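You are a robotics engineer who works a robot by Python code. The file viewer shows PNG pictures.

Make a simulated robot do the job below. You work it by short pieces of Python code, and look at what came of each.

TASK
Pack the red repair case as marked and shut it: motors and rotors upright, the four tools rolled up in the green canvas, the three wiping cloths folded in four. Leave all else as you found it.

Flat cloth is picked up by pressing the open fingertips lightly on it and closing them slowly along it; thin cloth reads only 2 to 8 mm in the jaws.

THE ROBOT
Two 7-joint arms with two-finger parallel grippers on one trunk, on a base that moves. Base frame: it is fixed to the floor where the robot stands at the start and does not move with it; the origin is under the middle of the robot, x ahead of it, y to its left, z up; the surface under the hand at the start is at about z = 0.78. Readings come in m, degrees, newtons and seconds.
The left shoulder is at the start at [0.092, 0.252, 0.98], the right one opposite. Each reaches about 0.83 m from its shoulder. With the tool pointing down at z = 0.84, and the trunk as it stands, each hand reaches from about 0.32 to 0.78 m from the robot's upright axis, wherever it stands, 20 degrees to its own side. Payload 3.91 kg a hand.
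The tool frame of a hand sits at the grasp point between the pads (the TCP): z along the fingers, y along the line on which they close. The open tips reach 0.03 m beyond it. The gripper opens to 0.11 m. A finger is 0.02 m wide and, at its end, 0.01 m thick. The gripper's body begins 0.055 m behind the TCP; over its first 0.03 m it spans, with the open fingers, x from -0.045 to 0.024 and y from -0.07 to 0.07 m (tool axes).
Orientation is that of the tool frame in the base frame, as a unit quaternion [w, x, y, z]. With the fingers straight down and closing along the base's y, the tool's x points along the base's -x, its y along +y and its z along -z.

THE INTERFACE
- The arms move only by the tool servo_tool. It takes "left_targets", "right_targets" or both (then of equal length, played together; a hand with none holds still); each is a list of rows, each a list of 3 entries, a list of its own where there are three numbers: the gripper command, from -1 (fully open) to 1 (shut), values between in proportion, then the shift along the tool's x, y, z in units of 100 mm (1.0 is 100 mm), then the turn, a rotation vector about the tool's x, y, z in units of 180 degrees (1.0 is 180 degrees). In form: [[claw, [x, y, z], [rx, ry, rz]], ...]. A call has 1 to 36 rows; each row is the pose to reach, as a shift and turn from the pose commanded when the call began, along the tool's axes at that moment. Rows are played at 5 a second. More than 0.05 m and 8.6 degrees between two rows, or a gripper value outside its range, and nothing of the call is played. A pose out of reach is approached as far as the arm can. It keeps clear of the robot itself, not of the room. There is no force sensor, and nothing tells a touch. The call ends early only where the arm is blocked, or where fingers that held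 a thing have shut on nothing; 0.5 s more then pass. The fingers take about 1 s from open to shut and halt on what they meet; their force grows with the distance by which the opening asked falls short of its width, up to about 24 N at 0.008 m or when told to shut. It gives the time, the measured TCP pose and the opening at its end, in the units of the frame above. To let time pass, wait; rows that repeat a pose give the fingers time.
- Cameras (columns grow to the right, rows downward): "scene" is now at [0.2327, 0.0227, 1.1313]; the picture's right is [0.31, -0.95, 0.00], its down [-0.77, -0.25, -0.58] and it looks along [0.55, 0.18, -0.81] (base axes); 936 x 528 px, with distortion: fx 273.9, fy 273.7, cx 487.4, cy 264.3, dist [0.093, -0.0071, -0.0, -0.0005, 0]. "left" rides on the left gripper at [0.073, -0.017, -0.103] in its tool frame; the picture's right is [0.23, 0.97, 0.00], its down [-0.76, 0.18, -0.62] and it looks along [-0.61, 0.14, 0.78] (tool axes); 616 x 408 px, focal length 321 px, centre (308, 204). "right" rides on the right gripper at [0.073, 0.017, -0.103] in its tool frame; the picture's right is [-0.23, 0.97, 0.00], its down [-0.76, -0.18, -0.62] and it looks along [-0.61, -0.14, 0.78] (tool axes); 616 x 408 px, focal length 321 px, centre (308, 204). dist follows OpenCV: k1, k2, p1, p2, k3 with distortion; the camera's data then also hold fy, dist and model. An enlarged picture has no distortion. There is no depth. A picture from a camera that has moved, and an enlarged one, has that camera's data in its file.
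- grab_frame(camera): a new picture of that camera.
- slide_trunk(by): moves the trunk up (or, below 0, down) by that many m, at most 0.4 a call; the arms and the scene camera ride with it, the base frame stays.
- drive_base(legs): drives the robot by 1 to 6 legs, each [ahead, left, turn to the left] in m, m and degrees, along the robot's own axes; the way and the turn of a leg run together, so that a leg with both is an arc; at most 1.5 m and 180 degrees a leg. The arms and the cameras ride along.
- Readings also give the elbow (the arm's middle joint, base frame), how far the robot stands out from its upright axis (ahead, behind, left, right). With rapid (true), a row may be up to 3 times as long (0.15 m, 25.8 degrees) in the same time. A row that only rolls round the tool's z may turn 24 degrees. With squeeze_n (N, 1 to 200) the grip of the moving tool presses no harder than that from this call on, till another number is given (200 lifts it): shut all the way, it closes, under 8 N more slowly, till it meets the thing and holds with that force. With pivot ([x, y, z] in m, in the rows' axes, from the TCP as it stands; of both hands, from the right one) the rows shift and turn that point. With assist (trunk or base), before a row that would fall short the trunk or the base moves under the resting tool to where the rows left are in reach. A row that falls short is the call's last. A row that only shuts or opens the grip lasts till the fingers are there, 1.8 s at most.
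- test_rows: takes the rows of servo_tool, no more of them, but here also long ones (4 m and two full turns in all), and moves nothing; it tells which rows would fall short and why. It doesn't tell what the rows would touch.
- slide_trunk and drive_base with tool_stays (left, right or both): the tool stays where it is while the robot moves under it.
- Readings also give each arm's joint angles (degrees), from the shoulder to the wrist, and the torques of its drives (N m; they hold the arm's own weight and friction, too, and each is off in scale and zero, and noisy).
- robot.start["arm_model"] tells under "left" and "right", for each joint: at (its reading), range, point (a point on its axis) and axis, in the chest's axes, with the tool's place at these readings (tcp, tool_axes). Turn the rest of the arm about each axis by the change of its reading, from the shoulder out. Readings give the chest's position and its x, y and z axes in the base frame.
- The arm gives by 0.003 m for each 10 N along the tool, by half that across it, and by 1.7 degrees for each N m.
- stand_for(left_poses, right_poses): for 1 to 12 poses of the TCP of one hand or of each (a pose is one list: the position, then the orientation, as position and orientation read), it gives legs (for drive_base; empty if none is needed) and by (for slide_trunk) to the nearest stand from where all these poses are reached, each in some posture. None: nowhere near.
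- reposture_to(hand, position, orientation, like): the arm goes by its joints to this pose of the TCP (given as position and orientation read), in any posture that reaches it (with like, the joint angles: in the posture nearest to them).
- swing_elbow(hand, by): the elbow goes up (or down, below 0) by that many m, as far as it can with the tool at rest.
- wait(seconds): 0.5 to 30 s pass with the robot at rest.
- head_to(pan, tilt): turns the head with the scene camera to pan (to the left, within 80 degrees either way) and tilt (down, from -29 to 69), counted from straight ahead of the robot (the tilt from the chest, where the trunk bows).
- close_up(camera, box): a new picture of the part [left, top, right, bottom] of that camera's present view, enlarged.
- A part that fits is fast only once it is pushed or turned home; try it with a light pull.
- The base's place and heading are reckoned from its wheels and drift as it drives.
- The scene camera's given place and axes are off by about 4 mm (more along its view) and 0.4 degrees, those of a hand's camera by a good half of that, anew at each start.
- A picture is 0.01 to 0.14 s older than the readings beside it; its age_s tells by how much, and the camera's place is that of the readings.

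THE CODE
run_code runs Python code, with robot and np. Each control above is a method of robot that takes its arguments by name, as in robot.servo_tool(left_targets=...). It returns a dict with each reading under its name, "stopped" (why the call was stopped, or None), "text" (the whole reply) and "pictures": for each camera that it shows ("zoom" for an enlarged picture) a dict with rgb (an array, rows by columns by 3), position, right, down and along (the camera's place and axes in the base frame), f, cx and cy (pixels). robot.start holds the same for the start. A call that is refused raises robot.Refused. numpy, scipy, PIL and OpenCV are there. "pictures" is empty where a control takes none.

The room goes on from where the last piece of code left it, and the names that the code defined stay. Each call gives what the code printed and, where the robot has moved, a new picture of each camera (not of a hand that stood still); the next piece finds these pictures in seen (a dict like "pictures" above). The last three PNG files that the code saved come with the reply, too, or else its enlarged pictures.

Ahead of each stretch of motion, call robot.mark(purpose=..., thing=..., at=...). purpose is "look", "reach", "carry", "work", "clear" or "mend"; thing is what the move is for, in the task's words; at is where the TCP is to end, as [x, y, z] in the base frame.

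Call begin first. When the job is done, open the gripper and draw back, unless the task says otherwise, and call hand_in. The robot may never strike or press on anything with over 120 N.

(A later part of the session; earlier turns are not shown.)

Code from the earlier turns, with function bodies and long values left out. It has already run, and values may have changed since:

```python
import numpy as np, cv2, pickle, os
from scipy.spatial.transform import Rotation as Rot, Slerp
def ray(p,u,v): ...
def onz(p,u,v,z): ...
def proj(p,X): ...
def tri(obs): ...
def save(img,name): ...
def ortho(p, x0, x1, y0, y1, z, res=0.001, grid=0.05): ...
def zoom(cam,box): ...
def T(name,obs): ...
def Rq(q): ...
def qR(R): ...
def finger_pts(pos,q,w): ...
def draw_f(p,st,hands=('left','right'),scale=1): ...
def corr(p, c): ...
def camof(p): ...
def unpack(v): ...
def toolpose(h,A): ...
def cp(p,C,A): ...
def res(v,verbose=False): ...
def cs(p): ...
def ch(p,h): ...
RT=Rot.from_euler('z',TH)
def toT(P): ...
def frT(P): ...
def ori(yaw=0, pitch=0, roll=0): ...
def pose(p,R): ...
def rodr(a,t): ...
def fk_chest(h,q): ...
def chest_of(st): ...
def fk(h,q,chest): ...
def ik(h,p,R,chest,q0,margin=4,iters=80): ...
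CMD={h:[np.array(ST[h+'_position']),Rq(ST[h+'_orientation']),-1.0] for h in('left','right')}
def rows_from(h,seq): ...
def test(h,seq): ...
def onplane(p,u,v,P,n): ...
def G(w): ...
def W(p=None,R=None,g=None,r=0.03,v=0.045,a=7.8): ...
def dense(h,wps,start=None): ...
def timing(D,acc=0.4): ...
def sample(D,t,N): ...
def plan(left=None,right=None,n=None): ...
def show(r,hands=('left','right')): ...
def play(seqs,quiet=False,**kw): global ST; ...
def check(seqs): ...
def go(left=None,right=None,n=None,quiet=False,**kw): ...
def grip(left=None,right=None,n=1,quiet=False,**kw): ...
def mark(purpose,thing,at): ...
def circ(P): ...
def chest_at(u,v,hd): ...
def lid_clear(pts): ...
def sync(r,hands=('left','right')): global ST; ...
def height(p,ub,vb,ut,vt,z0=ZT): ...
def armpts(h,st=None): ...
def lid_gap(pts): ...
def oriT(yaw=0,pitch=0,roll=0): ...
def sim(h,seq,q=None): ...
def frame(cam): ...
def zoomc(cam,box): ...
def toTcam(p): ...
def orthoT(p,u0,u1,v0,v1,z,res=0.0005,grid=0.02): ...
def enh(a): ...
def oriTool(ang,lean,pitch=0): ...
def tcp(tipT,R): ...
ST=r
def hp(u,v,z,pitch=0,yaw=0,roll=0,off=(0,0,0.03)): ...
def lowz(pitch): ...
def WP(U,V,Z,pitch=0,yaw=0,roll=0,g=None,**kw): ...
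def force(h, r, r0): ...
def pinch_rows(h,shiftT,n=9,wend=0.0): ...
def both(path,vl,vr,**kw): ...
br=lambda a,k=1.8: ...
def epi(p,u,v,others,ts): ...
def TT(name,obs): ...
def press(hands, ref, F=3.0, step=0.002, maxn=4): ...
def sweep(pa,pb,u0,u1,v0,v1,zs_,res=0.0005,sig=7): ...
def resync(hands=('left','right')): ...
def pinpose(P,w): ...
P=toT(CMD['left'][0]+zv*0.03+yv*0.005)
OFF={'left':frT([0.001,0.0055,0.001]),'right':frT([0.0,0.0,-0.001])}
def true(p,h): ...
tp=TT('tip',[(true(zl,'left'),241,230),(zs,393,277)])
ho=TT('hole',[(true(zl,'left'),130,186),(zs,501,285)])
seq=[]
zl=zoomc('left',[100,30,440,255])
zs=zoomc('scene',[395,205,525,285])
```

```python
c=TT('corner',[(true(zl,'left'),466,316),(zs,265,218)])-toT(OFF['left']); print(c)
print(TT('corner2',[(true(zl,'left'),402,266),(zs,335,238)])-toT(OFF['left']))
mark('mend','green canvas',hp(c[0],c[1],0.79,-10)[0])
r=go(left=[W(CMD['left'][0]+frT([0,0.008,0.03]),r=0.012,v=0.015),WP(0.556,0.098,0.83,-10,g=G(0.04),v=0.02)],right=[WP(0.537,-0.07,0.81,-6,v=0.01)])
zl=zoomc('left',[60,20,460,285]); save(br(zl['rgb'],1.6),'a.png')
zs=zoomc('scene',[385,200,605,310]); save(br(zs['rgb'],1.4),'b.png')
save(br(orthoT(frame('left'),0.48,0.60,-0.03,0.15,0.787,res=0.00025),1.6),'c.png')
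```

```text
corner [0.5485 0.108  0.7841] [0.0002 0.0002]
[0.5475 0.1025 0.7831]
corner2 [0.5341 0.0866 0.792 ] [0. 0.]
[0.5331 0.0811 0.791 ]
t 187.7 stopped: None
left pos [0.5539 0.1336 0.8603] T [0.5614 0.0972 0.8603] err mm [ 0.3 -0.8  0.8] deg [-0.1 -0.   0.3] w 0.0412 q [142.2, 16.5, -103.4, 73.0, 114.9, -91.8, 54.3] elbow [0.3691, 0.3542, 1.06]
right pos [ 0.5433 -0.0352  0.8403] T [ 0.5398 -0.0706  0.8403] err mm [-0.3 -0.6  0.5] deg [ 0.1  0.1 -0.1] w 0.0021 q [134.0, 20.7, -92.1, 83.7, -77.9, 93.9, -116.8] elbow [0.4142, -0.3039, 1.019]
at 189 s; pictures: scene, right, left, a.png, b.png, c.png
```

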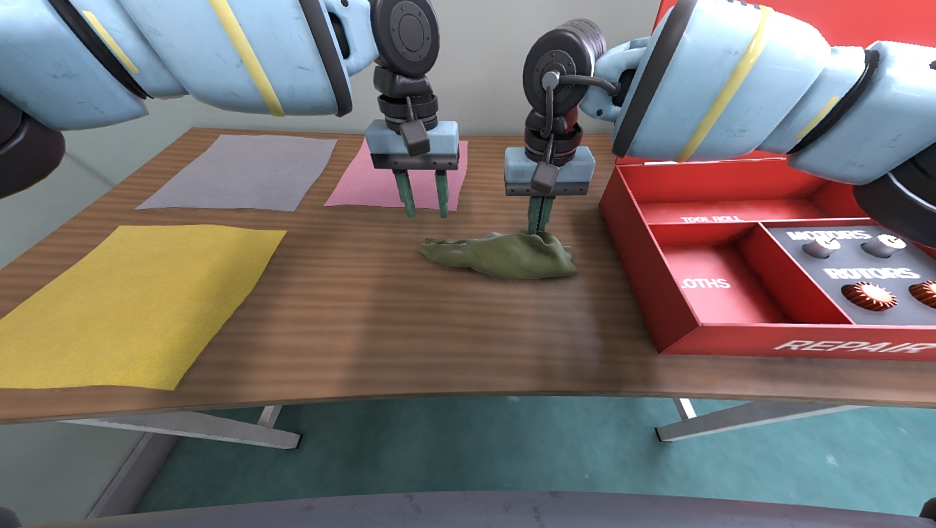

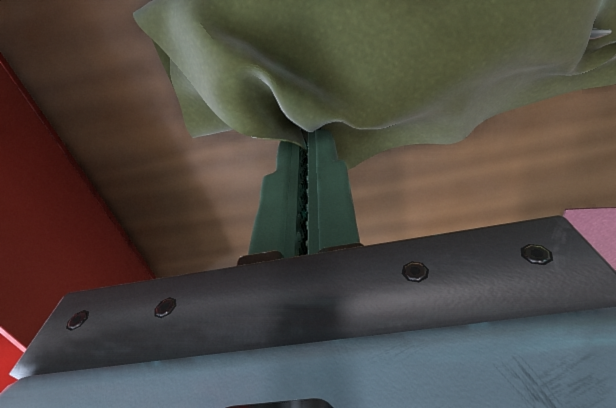

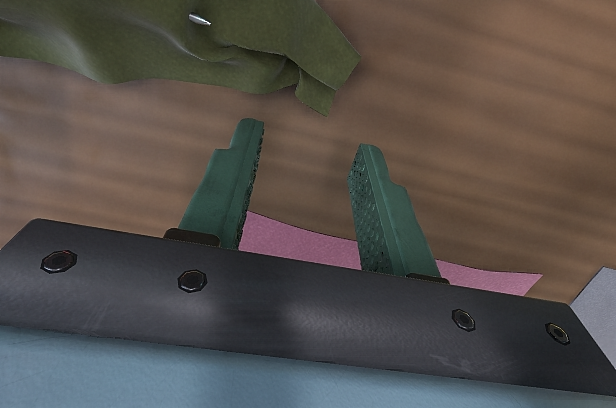

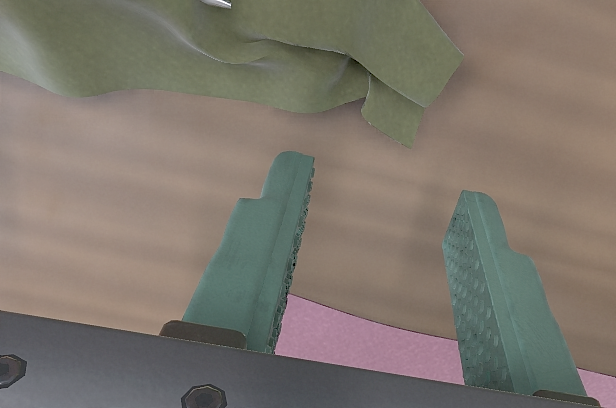

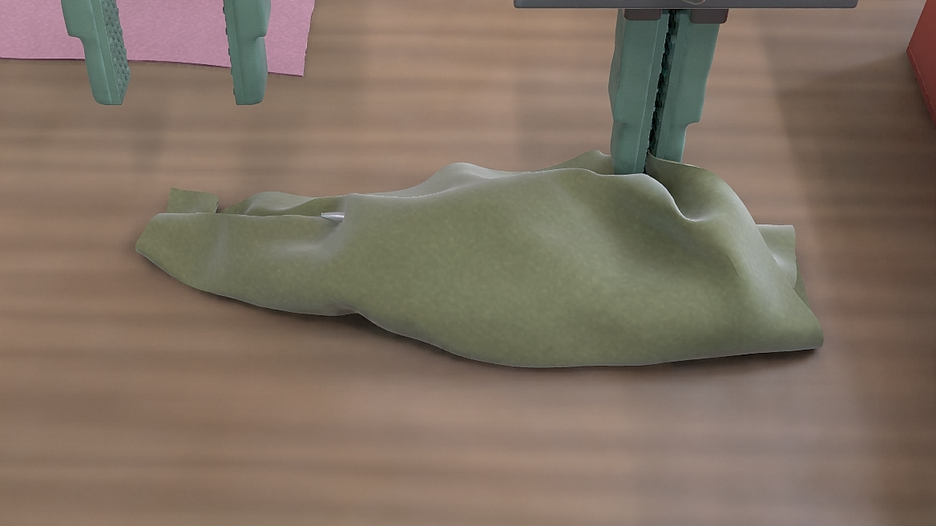

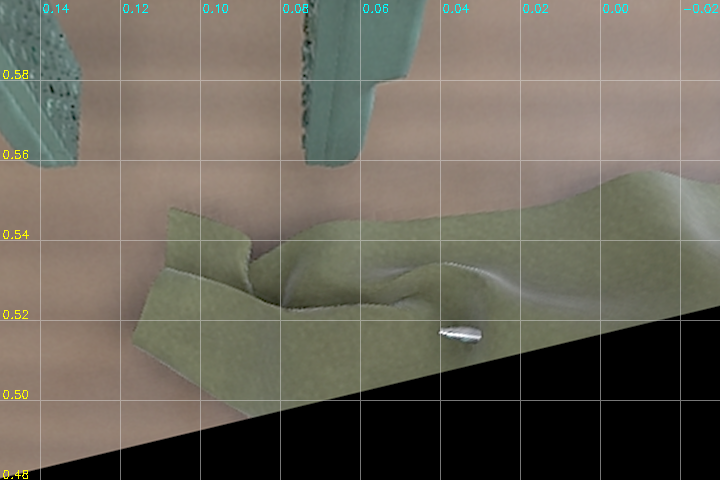

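```python
r=go(left=[WP(0.546,0.086,0.802,6,g=G(0.032),r=0.008,v=0.015),WP(0.546,0.086,0.7845,6,v=0.008)])
r0=ST; r=press(['left'],r0,F=3,step=0.002)
s={'left':pinch_rows('left',[0,0.003,0],n=8)}; r=play(s)
r=go(left=[WP(0.55,0.093,0.81,3,r=0.015,v=0.01),WP(0.535,0.098,0.845,0,v=0.012)],right=[WP(0.54,-0.07,0.825,-4,r=0.01,v=0.01),WP(0.528,-0.07,0.85,0,v=0.012)])
zl=zoomc('left',[20,0,480,305]); zr=zoomc('right',[136,0,596,305]); save(np.hstack([br(zl['rgb'],1.6),br(zr['rgb'],1.6)]),'a.png')
zs=zoomc('scene',[375,180,615,315]); save(br(zs['rgb'],1.4),'b.png')
```

```text
t 194.1 stopped: None
left pos [0.5358 0.12   0.815 ] T [0.5425 0.0848 0.815 ] err mm [-0.3 -1.2  0.7] deg [ 0.  -0.1 -0.2] w 0.0323 q [142.9, 20.9, -107.6, 93.4, 98.8, -75.7, 69.7] elbow [0.361, 0.3792, 1.061]
left F [ 0.3 -0.4 -4.2] err z 2.7 cmd tip [0.546  0.086  0.7805]
t 198.8 stopped: None
left pos [0.5355 0.1221 0.8129] T [0.5423 0.0869 0.8129] err mm [-0.4 -2.1  2.6] deg [-0.2 -0.1 -0.1] w 0.0017 q [142.6, 21.4, -107.5, 93.6, 98.5, -75.5, 69.7] elbow [0.3601, 0.3818, 1.0591]
t 200.8 stopped: None
left pos [0.528  0.1293 0.8756] T [0.5353 0.0946 0.8756] err mm [ 0.5 -3.4  0.6] deg [-0.7 -0.  -0.1] w 0.0017 q [146.8, 22.1, -103.2, 89.3, 109.0, -84.4, 64.2] elbow [0.3521, 0.385, 1.083]
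right pos [ 0.5305 -0.0331  0.8808] T [ 0.5272 -0.0676  0.8808] err mm [-0.9  2.3  0.8] deg [0.5 0.  0.3] w 0.0023 q [138.2, 22.8, -90.0, 90.6, -79.3, 93.9, -112.0] elbow [0.408, -0.3161, 1.0421]
at 202 s; pictures: scene, right, left, a.png, b.png
```

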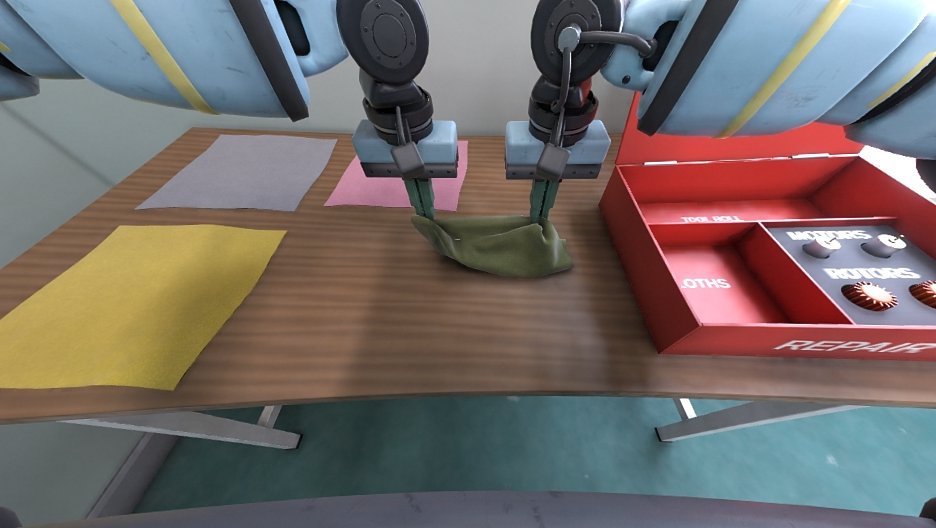

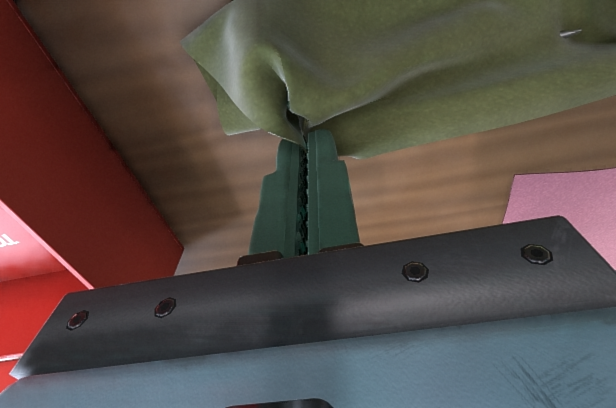

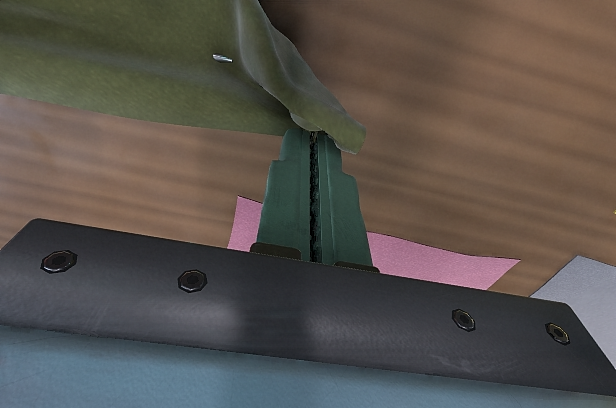

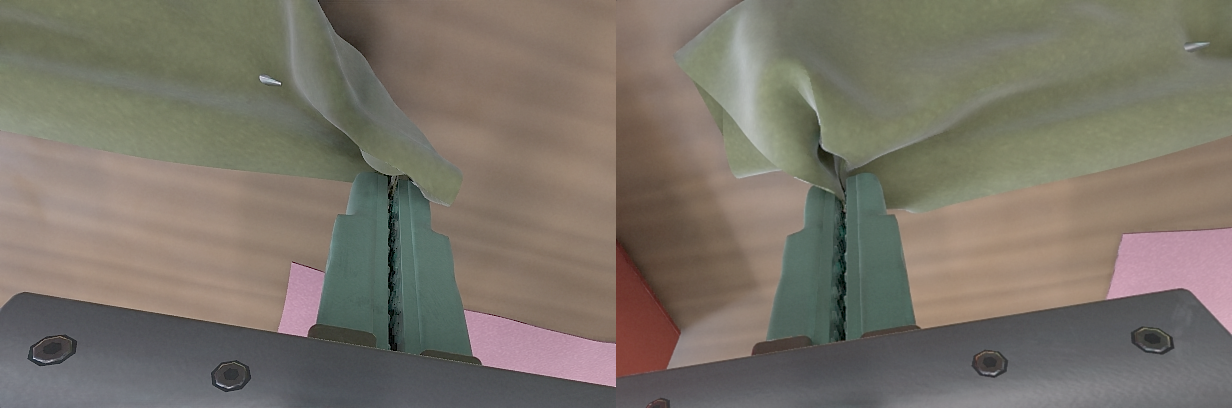

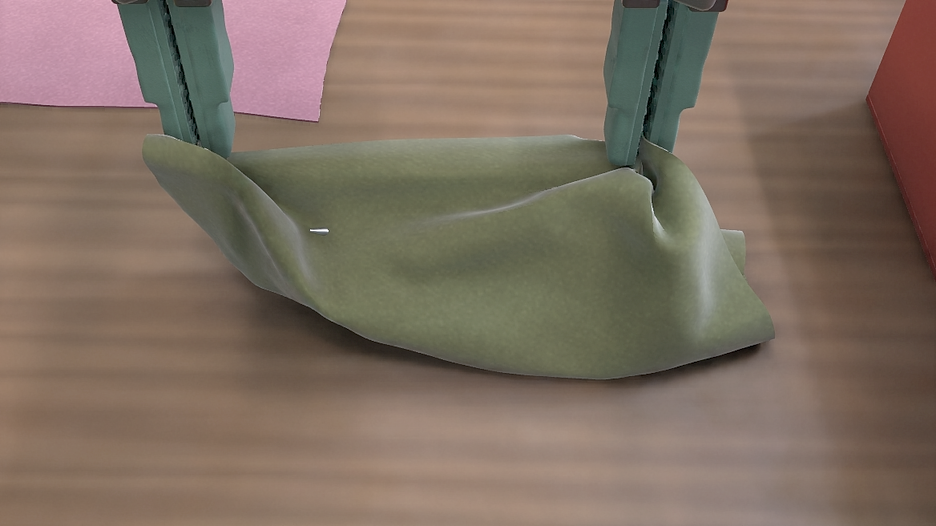

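```python
r=go(left=[WP(0.525,0.091,0.865,0,r=0.01,v=0.012),WP(0.495,0.091,0.895,5,v=0.012)],right=[WP(0.52,-0.065,0.862,0,r=0.01,v=0.012),WP(0.49,-0.065,0.875,5,v=0.012)])
zl=zoomc('left',[20,0,480,305]); zr=zoomc('right',[136,0,596,305]); save(np.hstack([br(zl['rgb'],1.6),br(zr['rgb'],1.6)]),'a.png')
zs=zoomc('scene',[375,170,635,316]); save(br(zs['rgb'],1.4),'b.png')
```

```text
t 206.7 stopped: None
left pos [0.4859 0.1218 0.9249] T [0.4928 0.0898 0.9249] err mm [ 0.5 -1.1  0. ] deg [-0.2  0.2  0. ] w 0.0017 q [152.9, 24.8, -99.6, 99.8, 109.0, -86.3, 72.9] elbow [0.333, 0.398, 1.114]
right pos [ 0.4906 -0.0334  0.9055] T [ 0.4874 -0.0653  0.9055] err mm [ 0.  -0.3  0.6] deg [-0.2 -0.1  0. ] w 0.0021 q [141.5, 25.5, -88.3, 102.3, -80.2, 93.9, -102.8] elbow [0.3989, -0.3319, 1.0609]
at 207 s; pictures: scene, right, left, a.png, b.png
```

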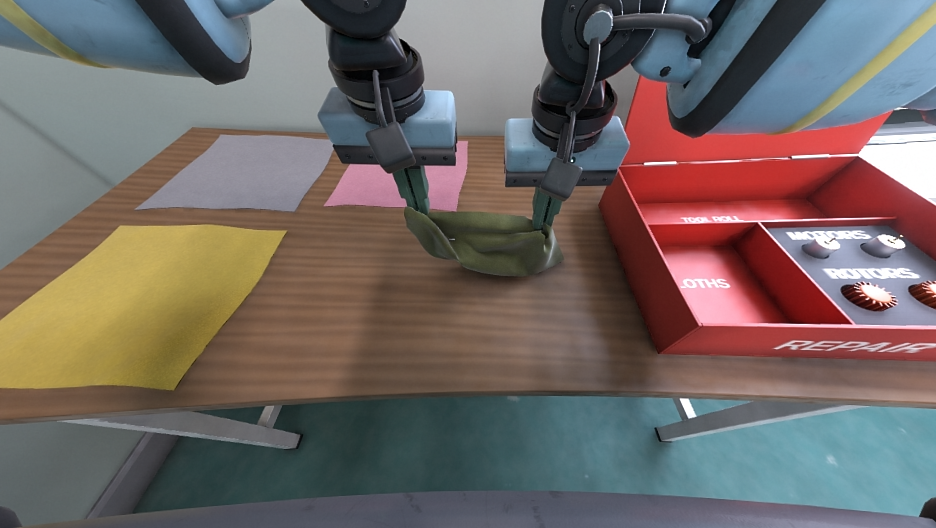

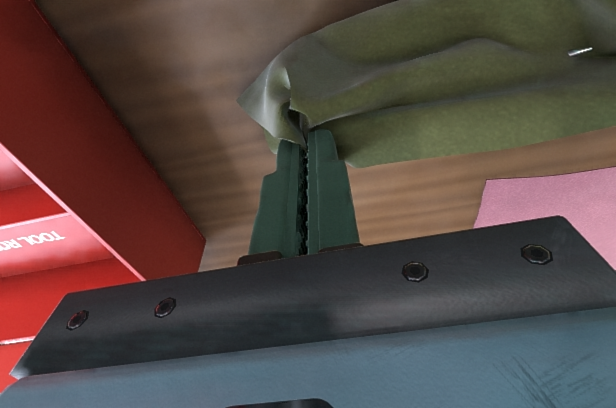

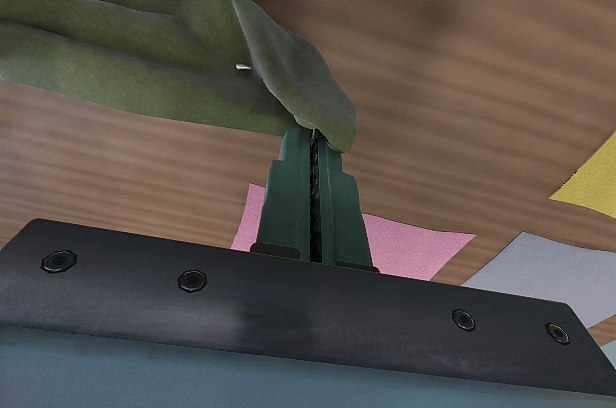

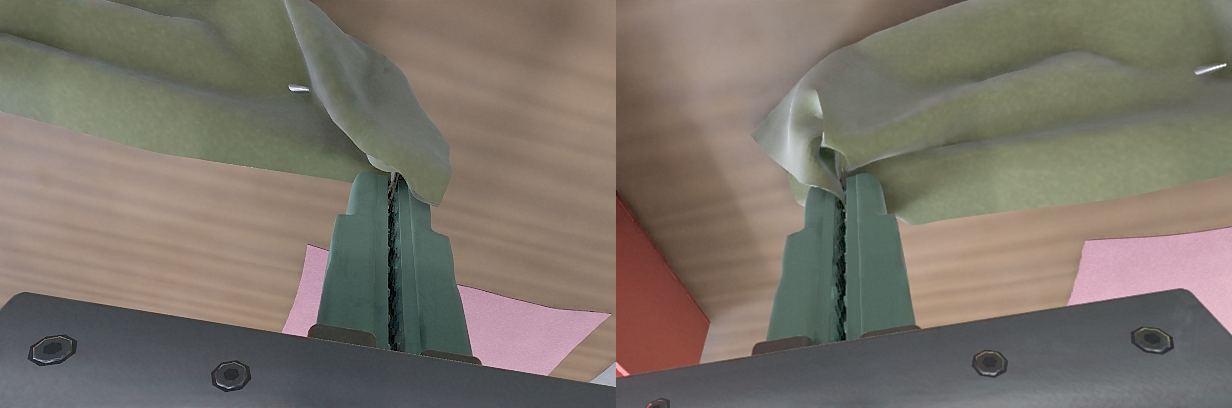

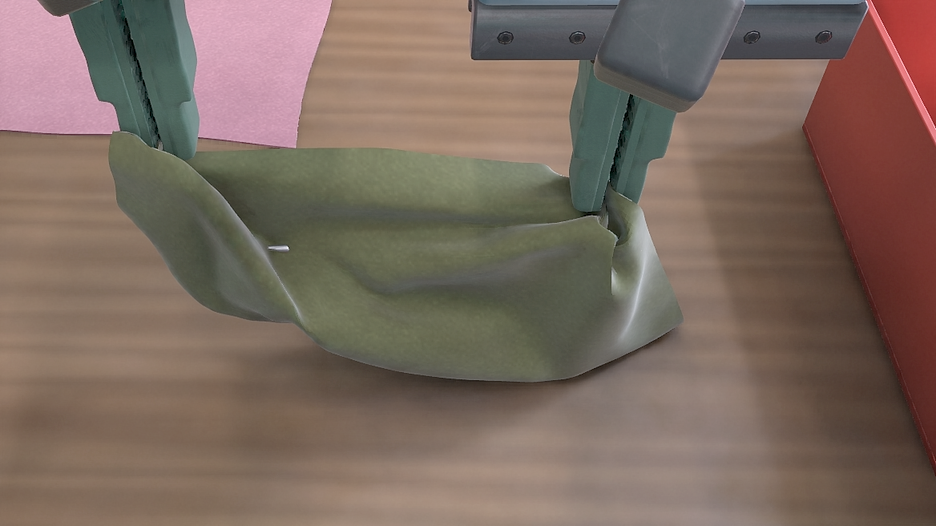

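```python
tl=true(zl,'left'); tr=true(zr,'right')
TT('tip',[(tl,309,89),(zs,268,248),(tr,609,67)]); TT('hole',[(tl,289,88),(zs,289,248),(tr,580,73)])
TT('R fold corner',[(zs,683,321),(tr,135,135)])
TT('L top',[(tl,443,205),(zs,113,132)])
for u,v in[(520,381),(330,350),(230,315)]: print([np.round(toT(onz(zs,u,v,z)),3) for z in (0.785,0.81,0.835)])
za=zoomc('left',[190,20,390,165]); save(br(za['rgb'],1.8),'a.png')
zb=zoomc('scene',[390,195,500,280]); save(br(zb['rgb'],1.8),'b.png')
```

```text
tip [0.48   0.0613 0.8558] [0.0009 0.0011 0.0008]
hole [0.4813 0.0537 0.8544] [0.0016 0.0014 0.0013]
R fold corner [ 0.4923 -0.1154  0.7927] [0.0007 0.0007]
L top [0.4845 0.1097 0.9089] [0.0011 0.0011]
[array([ 0.466, -0.042,  0.785]), array([ 0.448, -0.039,  0.81 ]), array([ 0.431, -0.035,  0.835])]
[array([0.483, 0.041, 0.785]), array([0.464, 0.039, 0.81 ]), array([0.445, 0.036, 0.835])]
[array([0.503, 0.087, 0.785]), array([0.483, 0.082, 0.81 ]), array([0.463, 0.076, 0.835])]
at 207 s; pictures: a.png, b.png
```

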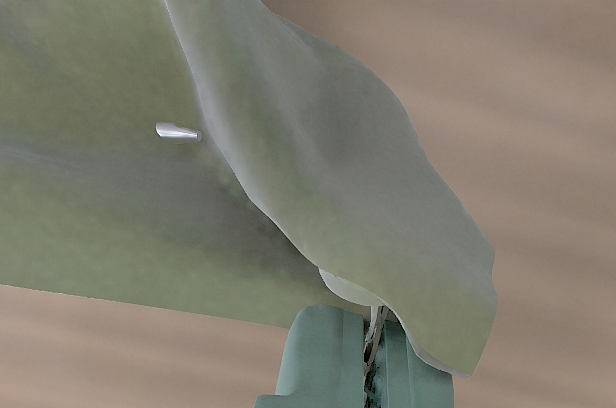

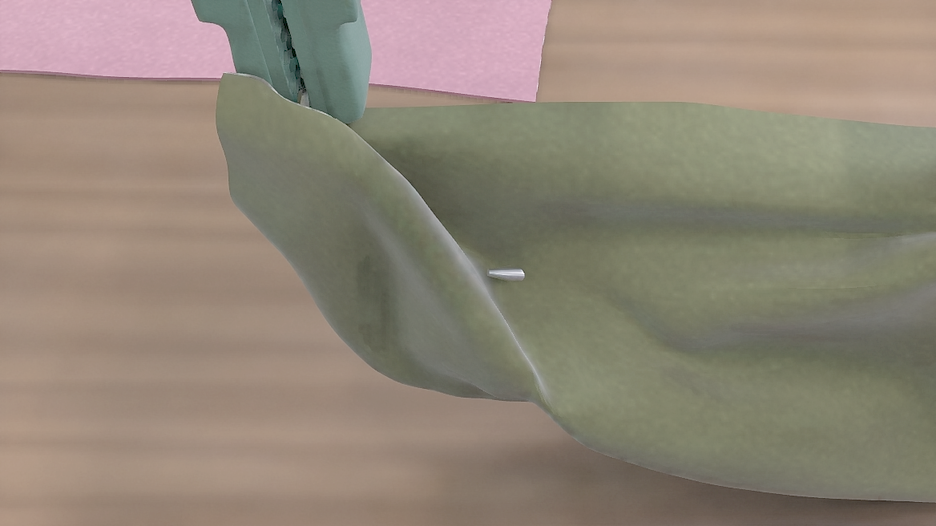

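```python
r=go(left=[WP(0.48,0.091,0.915,8,v=0.01)],right=[WP(0.48,-0.067,0.915,8,v=0.01)])
zl=zoomc('left',[20,0,480,305]); zr=zoomc('right',[136,0,596,305]); save(np.hstack([br(zl['rgb'],1.6),br(zr['rgb'],1.6)]),'a.png')
zs=zoomc('scene',[365,160,645,318]); save(br(zs['rgb'],1.4),'b.png')
```

```text
t 208.4 stopped: None
left pos [0.4693 0.1205 0.9454] T [0.4762 0.0896 0.9454] err mm [ 0.4 -1.3  0.7] deg [-0.3  0.4 -0.1] w 0.0017 q [152.7, 26.3, -94.8, 104.0, 106.8, -89.2, 76.9] elbow [0.3289, 0.4061, 1.1151]
right pos [ 0.479  -0.0356  0.9446] T [ 0.4757 -0.0668  0.9446] err mm [-0.2  0.2 -0.1] deg [-0.   0.4  0.1] w 0.0021 q [145.2, 26.0, -85.8, 103.9, -78.3, 96.3, -101.1] elbow [0.3921, -0.3349, 1.082]
at 209 s; pictures: scene, right, left, a.png, b.png
```

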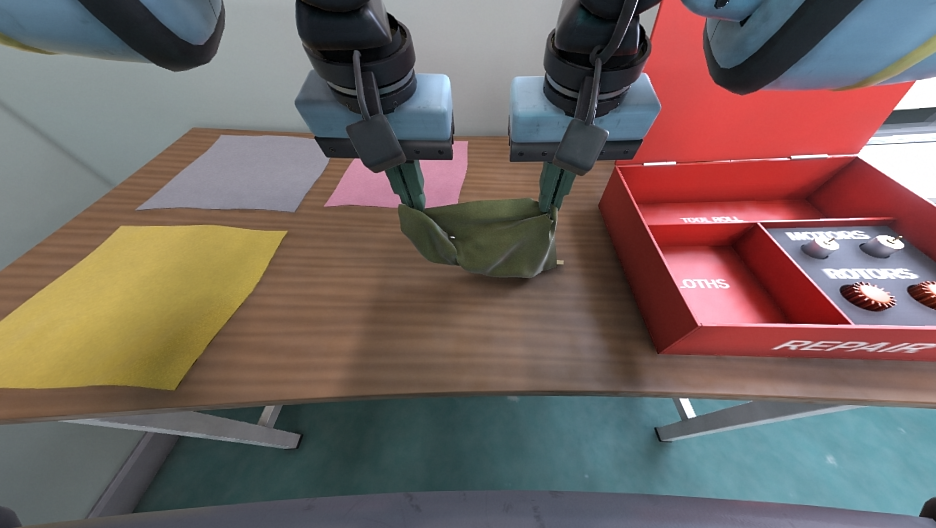

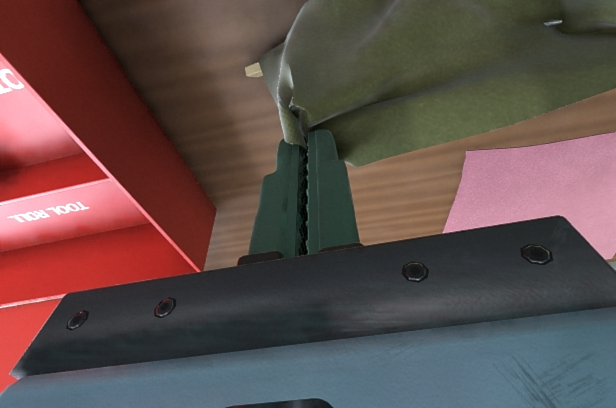

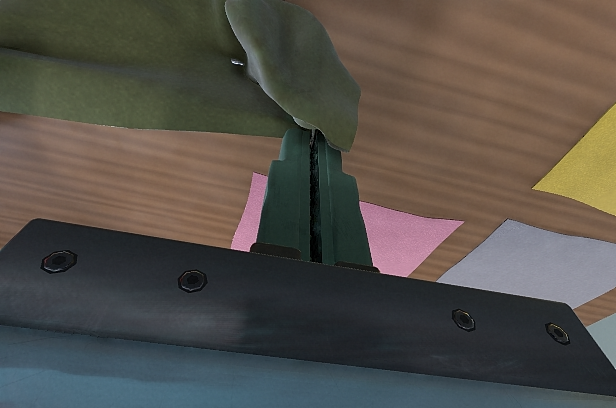

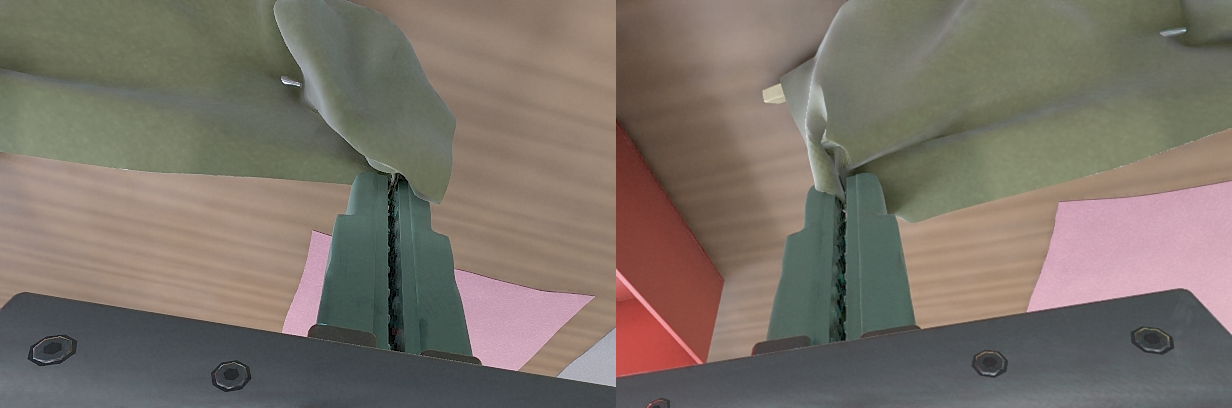

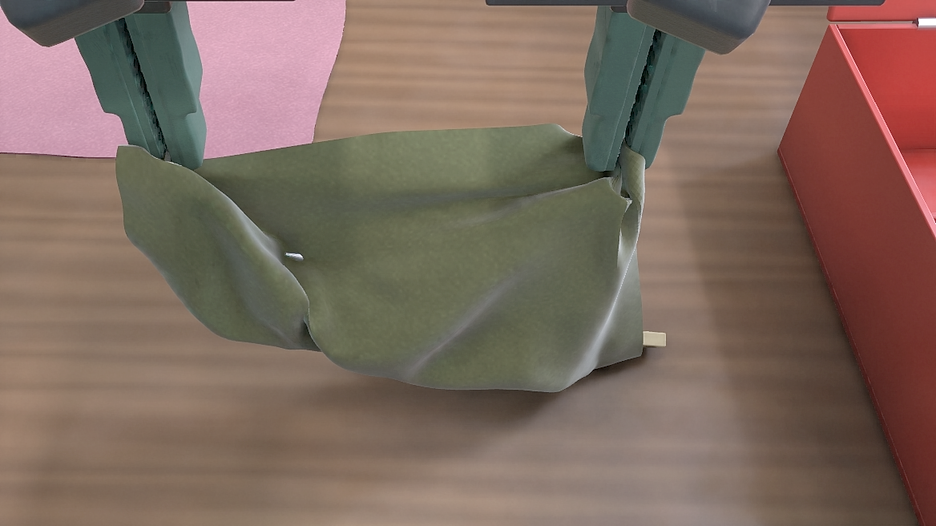

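```python
r=go(left=[WP(0.44,0.091,0.875,10,r=0.03,v=0.015),WP(0.395,0.091,0.825,12,r=0.015,v=0.015),WP(0.385,0.091,0.797,12,v=0.01)],right=[WP(0.44,-0.065,0.88,10,r=0.03,v=0.015),WP(0.39,-0.065,0.828,12,r=0.015,v=0.015),WP(0.378,-0.065,0.799,12,v=0.01)])
zl=zoomc('left',[0,40,520,300]); zr=zoomc('right',[96,40,616,300]); save(np.hstack([br(zl['rgb'],1.6),br(zr['rgb'],1.6)]),'a.png')
zs=zoomc('scene',[375,230,615,365]); save(br(zs['rgb'],1.4),'b.png')
```

```text
t 211.7 stopped: None
left pos [0.3716 0.1142 0.8273] T [0.3783 0.0897 0.8273] err mm [-0.4 -1.3  1. ] deg [-0.1  0.3  0.2] w 0.0017 q [147.2, 27.3, -102.7, 131.4, 90.1, -78.3, 103.3] elbow [0.3401, 0.4131, 1.082]
right pos [ 0.3747 -0.0404  0.8285] T [ 0.3713 -0.0648  0.8285] err mm [-0.5  0.2  0.2] deg [-0.   0.1 -0.2] w 0.0021 q [138.7, 27.6, -94.1, 132.4, -92.9, 87.0, -75.0] elbow [0.4, -0.3428, 1.0419]
at 212 s; pictures: scene, right, left, a.png, b.png
```

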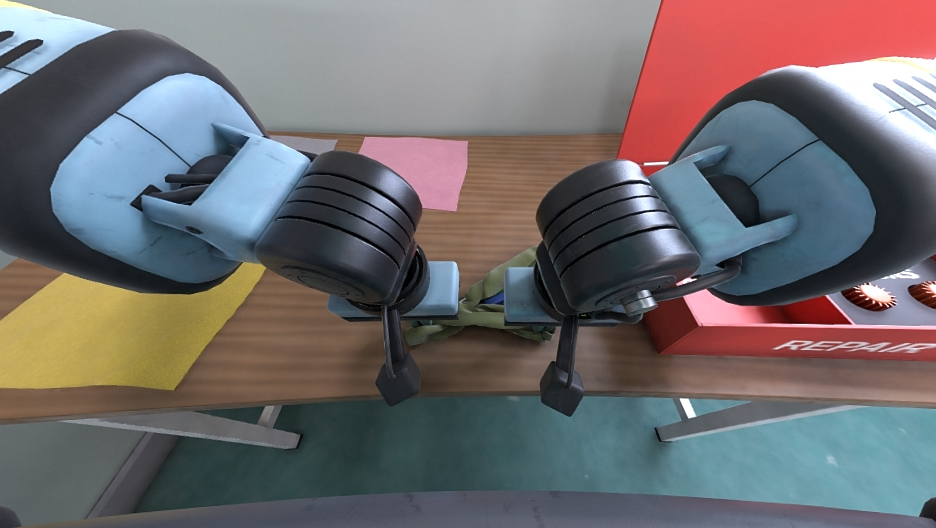

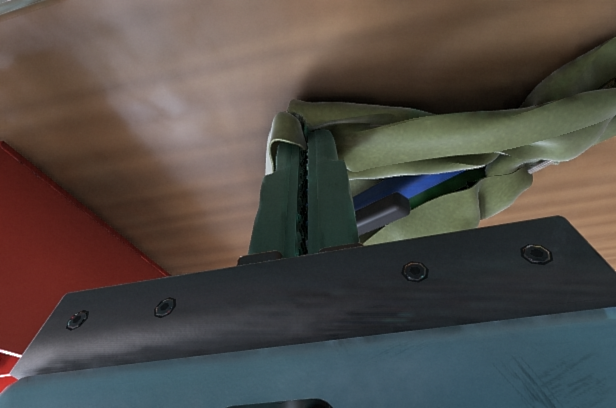

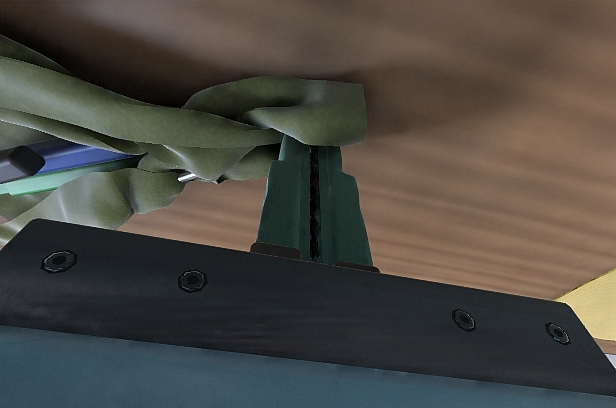

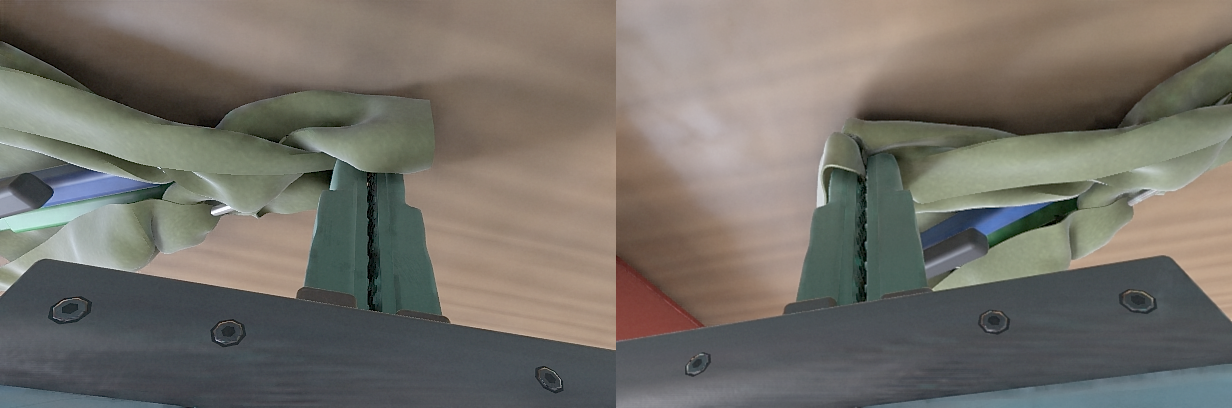

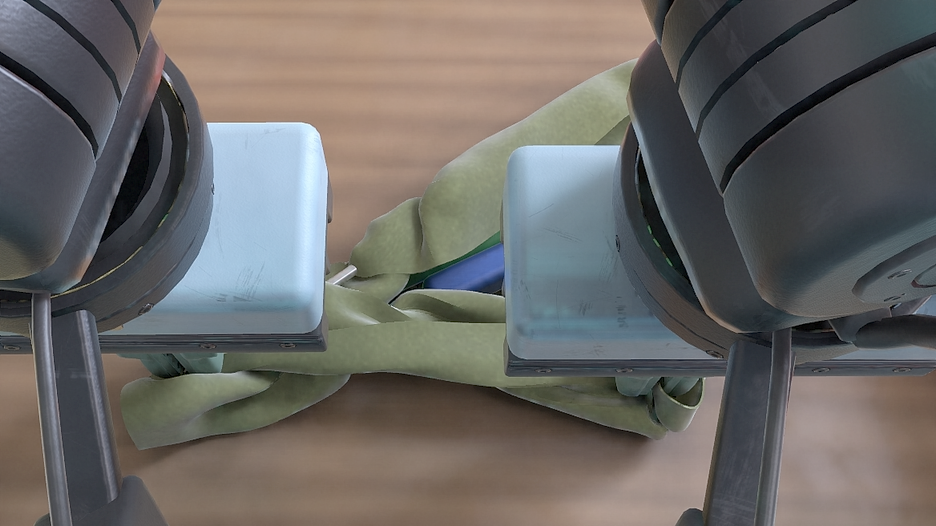

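```python
mark('mend','tools',hp(0.48,-0.09,0.87,0,-45)[0])
r=go(right=[WP(0.378,-0.074,0.80,12,g=G(0.024),r=0.003,v=0.004),WP(0.385,-0.08,0.845,8,r=0.02,v=0.02),WP(0.47,-0.12,0.885,0,-40,g=G(0.04),v=0.03)])
zr=zoomc('right',[150,0,616,308]); save(br(zr['rgb'],1.6),'a.png')
zs=zoomc('scene',[420,230,640,354]); save(br(zs['rgb'],1.4),'b.png')
```

```text
t 214.5 stopped: None
right pos [ 0.4773 -0.0887  0.9152] T [ 0.4705 -0.1196  0.9152] err mm [0.5 0.4 0.2] deg [-0.2  0.2 -0.1] w 0.0403 q [143.9, 34.0, -89.6, 106.0, -73.4, 95.8, -67.1] elbow [0.3791, -0.378, 1.067]
at 215 s; pictures: scene, right, a.png, b.png
```

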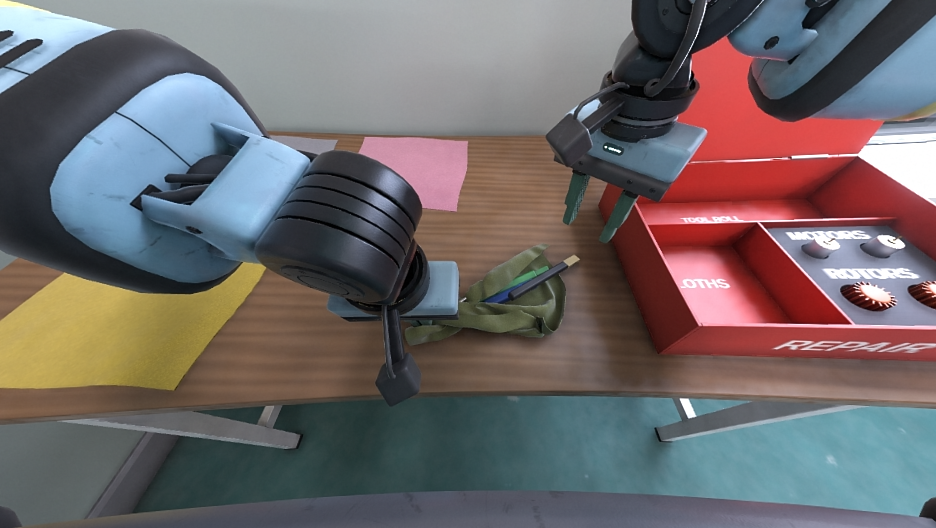

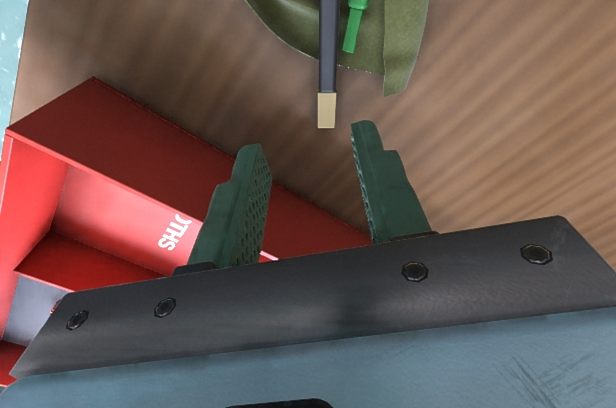

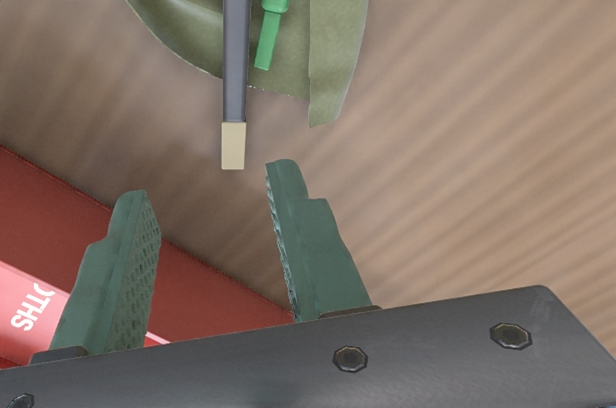

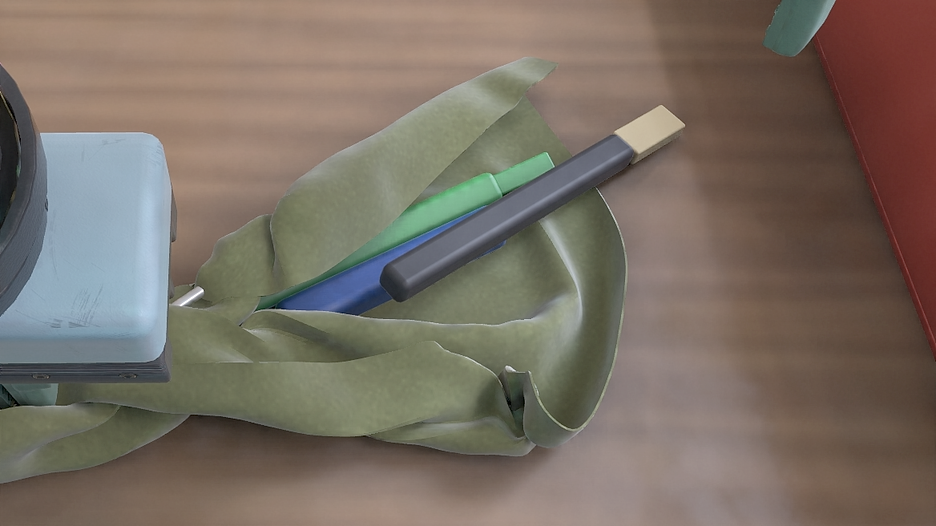

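```python
tr=true(zr,'right')
a=TT('brush tip far',[(tr,245,169),(zs,663,105)]); b=TT('brush tip near',[(tr,222,169),(zs,685,123)])
c=TT('brush root far',[(tr,246,123),(zs,614,133)]); d=TT('brush root near',[(tr,221,123),(zs,638,154)])
g1=TT('green tip far',[(tr,268,70),(zs,548,153)]); g2=TT('green tip near',[(tr,254,68),(zs,554,166)]); g3=TT('green root',[(tr,275,12),(zs,495,183)])
m=(a+b)/2
for z in (0.797,0.802,0.807,0.812):
    X=toT(onz(zs,392,272,z)); print(z,X,np.linalg.norm(X-m))
pl_=true(frame('left'),'left'); TT('black butt',[(pl_,22,158),(zs,392,283)]); TT('shaft at hole',[(pl_,181,179),(zs,200,292)])
```

```text
brush tip far [ 0.5057 -0.1354  0.7887] [0.0013 0.0013]
brush tip near [ 0.4943 -0.1415  0.7918] [0.0006 0.0006]
brush root far [ 0.4874 -0.1126  0.7947] [0.0007 0.0007]
brush root near [ 0.4768 -0.1198  0.7956] [0.0003 0.0003]
green tip far [ 0.4796 -0.0868  0.7931] [0.001 0.001]
green tip near [ 0.474  -0.0894  0.7922] [0.0001 0.0001]
green root [ 0.4659 -0.0661  0.7932] [0.0006 0.0006]
0.797 [ 0.426  -0.0267  0.797 ] 0.13419953899555429
0.802 [ 0.4229 -0.0262  0.802 ] 0.13666834685686516
0.807 [ 0.4199 -0.0257  0.807 ] 0.13934162434952438
0.812 [ 0.4168 -0.0251  0.812 ] 0.14220784084552424
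black butt [ 0.4118 -0.0252  0.8123] [0.0007 0.0007]
shaft at hole [0.4157 0.0381 0.8027] [0.0006 0.0006]
at 215 s; pictures: none, as the robot has not moved
```

```python
def oriDir(ang,lean=0):
    # ang: heading (table frame) of the line from the hand camera's side to the far end; lean>0 points the fingers toward that end
    return RT*Rot.from_euler('z',ang+90,degrees=True)*ori(-90,0,-lean)
def slow_close(h,wend,n=4,**kw):
    p0,R0_,g0=CMD[h]; e=R0_.apply([1,0,0])
    s=[(p0+e*0.0003*((i%2)*2-1),R0_,g_) for i,g_ in enumerate(np.linspace(g0,G(wend),n+1)[1:])]+[(p0,R0_,1.0)]
    return play({h:s},**kw)
Rb=oriDir(-52.7,-8); pb_=tcp([0.4777,-0.1085,0.7895],Rb)
mark('mend','brush',pb_)
r=go(right=[W(pb_+[0,0,0.035],Rb,G(0.028),r=0.015,v=0.03),W(pb_,v=0.012)])
r=grip(right=1,squeeze_n=15)
assert 0.009<r['right_gripper_width']<0.017
Rp=oriDir(-90,0); pl=tcp([0.628,-0.075,0.7865],Rp)
mark('mend','brush',pl)
r=go(right=[W(pb_+[0,0,0.05],r=0.025,v=0.025),W(pl+[0,0,0.045],Rp,r=0.02),W(pl,v=0.012)])
r=grip(right=G(0.022),n=1,quiet=True)
Rg=oriDir(-58,0); pg=tcp([0.452,-0.045,0.84],Rg)
mark('mend','green tool',pg-[0,0,0.05])
r=go(right=[W(pl+[0,0,0.05],r=0.025),W(tcp([0.48,-0.085,0.85],Rg),Rg,G(0.026))])
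zr=zoomc('right',[150,0,480,218]); save(br(zr['rgb'],1.6),'a.png')
zs=zoomc('scene',[440,235,620,340]); save(br(zs['rgb'],1.4),'b.png')
```

```text
t 216.5 stopped: None
right pos [ 0.4862 -0.08    0.8196] T [ 0.4799 -0.1115  0.8196] err mm [-0.3  0.3  0.4] deg [-0.1 -0.  -0.1] w 0.0276 q [133.9, 35.5, -94.1, 105.3, -77.7, 84.3, -58.1] elbow [0.387, -0.385, 1.013]
t 217.8 stopped: None
right pos [ 0.4863 -0.0801  0.8195] T [ 0.48   -0.1117  0.8195] err mm [-0.2  0.2  0.3] deg [-0.1 -0.  -0.1] w 0.0123 q [133.9, 35.5, -94.1, 105.3, -77.7, 84.3, -58.1] elbow [0.387, -0.385, 1.013]
t 220.7 stopped: None
right pos [ 0.6315 -0.034   0.8169] T [ 0.6279 -0.0751  0.8169] err mm [-0.1 -0.1  0.4] deg [-0.1  0.1  0.4] w 0.0123 q [134.4, 12.7, -99.4, 62.1, -79.8, 86.9, -41.8] elbow [0.4208, -0.258, 1.0188]
t 223.4 stopped: None
right pos [ 0.4843 -0.0532  0.8804] T [ 0.4798 -0.0847  0.8804] err mm [-0.2  0.3  0.4] deg [ 0.1 -0.1  0.1] w 0.0253 q [142.6, 28.5, -93.7, 103.5, -75.7, 90.5, -47.4] elbow [0.3941, -0.3481, 1.06]
at 223 s; pictures: scene, right, a.png, b.png
```

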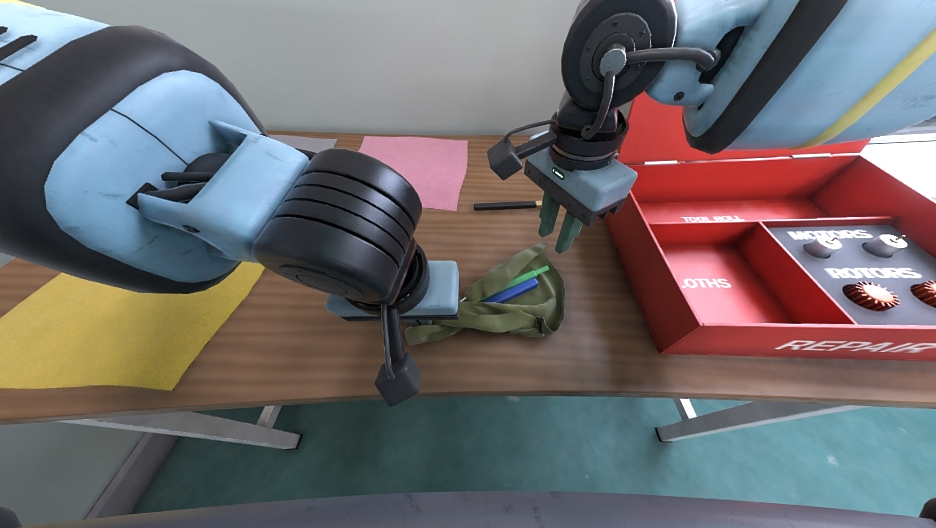

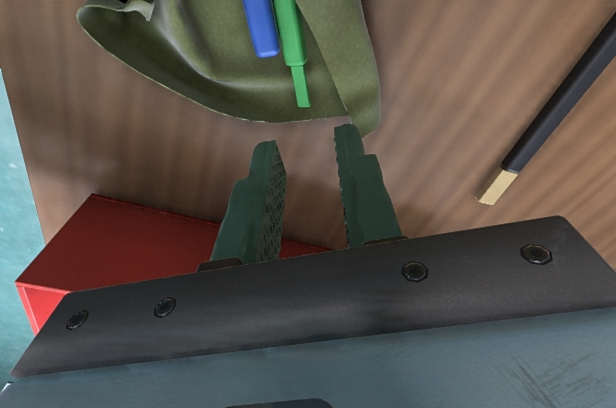

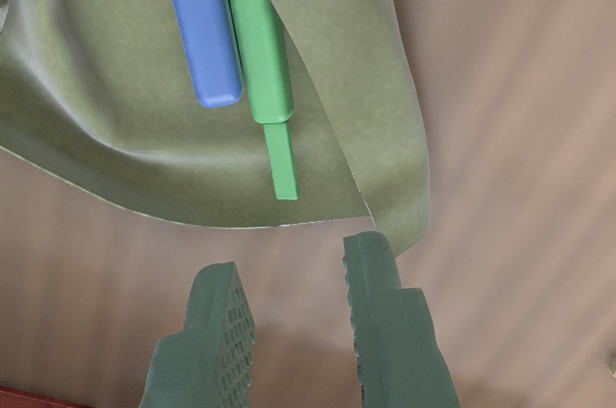

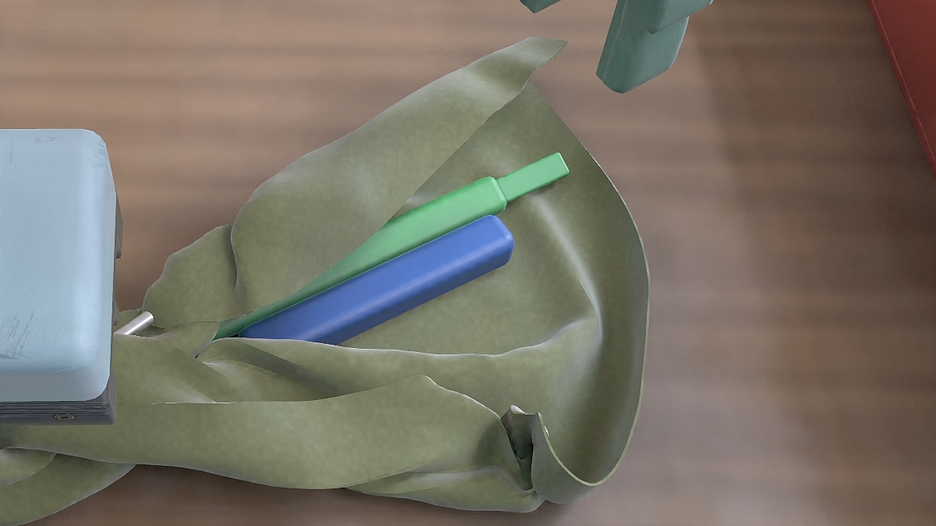

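```python
tr=true(zr,'right')
g1=TT('tip far',[(tr,298,199),(zs,559,153)]); g2=TT('tip near',[(tr,277,199),(zs,569,171)])
g3=TT('root far',[(tr,286,123),(zs,498,179)]); g4=TT('root near',[(tr,263,123),(zs,507,199)])
for z in(0.794,0.797): print('green handle',toT(onz(zr,251,0,z)),toT(onz(zr,271,112,z)),' blue',toT(onz(zr,201,0,z+0.003)),toT(onz(zr,219,98,z+0.003)))
TT('blue butt top',[(tr,219,99),(zs,501,228)])
for z in(0.795,0.80): print(toT(onz(zs,270,320,z)),toT(onz(zs,501,228,z)))
```

```text
tip far [ 0.4808 -0.0868  0.7909] [0.001 0.001]
tip near [ 0.4743 -0.0893  0.7901] [0.0009 0.0009]
root far [ 0.4694 -0.0656  0.7928] [0.0015 0.0015]
root near [ 0.4629 -0.068   0.7913] [0.0013 0.0013]
green handle [ 0.4505 -0.0374  0.794 ] [ 0.4641 -0.0625  0.794 ]  blue [ 0.4382 -0.0413  0.797 ] [ 0.4487 -0.063   0.797 ]
green handle [ 0.4506 -0.037   0.797 ] [ 0.4639 -0.0617  0.797 ]  blue [ 0.4385 -0.0408  0.8   ] [ 0.4488 -0.0622  0.8   ]
blue butt top [ 0.4488 -0.0641  0.7964] [0.001 0.001]
[0.4188 0.0039 0.795 ] [ 0.45   -0.0655  0.795 ]
[0.4158 0.004  0.8   ] [ 0.4466 -0.0644  0.8   ]
at 223 s; pictures: none, as the robot has not moved
```

```python
Rg=oriDir(-61.5,-2); pg=tcp([0.4725,-0.079,0.7865],Rg)
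Rp=oriDir(-90,0); pl=tcp([0.704,-0.105,0.7868],Rp)
ax=frT([0.477,-0.879,0])
wps=[W(pg+ax*0.05+[0,0,0.012],r=0.02,v=0.015),W(pg+ax*0.055+[0.02,0,0.06],r=0.03),W(pl+[0,0,0.05],Rp,r=0.02),W(pl,v=0.012)]
s=plan(right=[W(pg,Rg)]+wps); o=sim('right',s['right']); print(np.round([lid_gap(x[2]) for x in o],3),check(s)[:200])
```

```text
[0.165 0.158 0.148 0.143 0.13  0.115 0.084 0.059 0.042 0.034 0.036 0.036 0.034 0.033] right hand would fall short: row 11, 12, 13 (row 11: the arm is stretched; short by 0.008 m and 1.0 degrees; the last pose is in reach with the trunk moved by -0.05 m; with assist the robot looks for
at 223 s; pictures: scene
```

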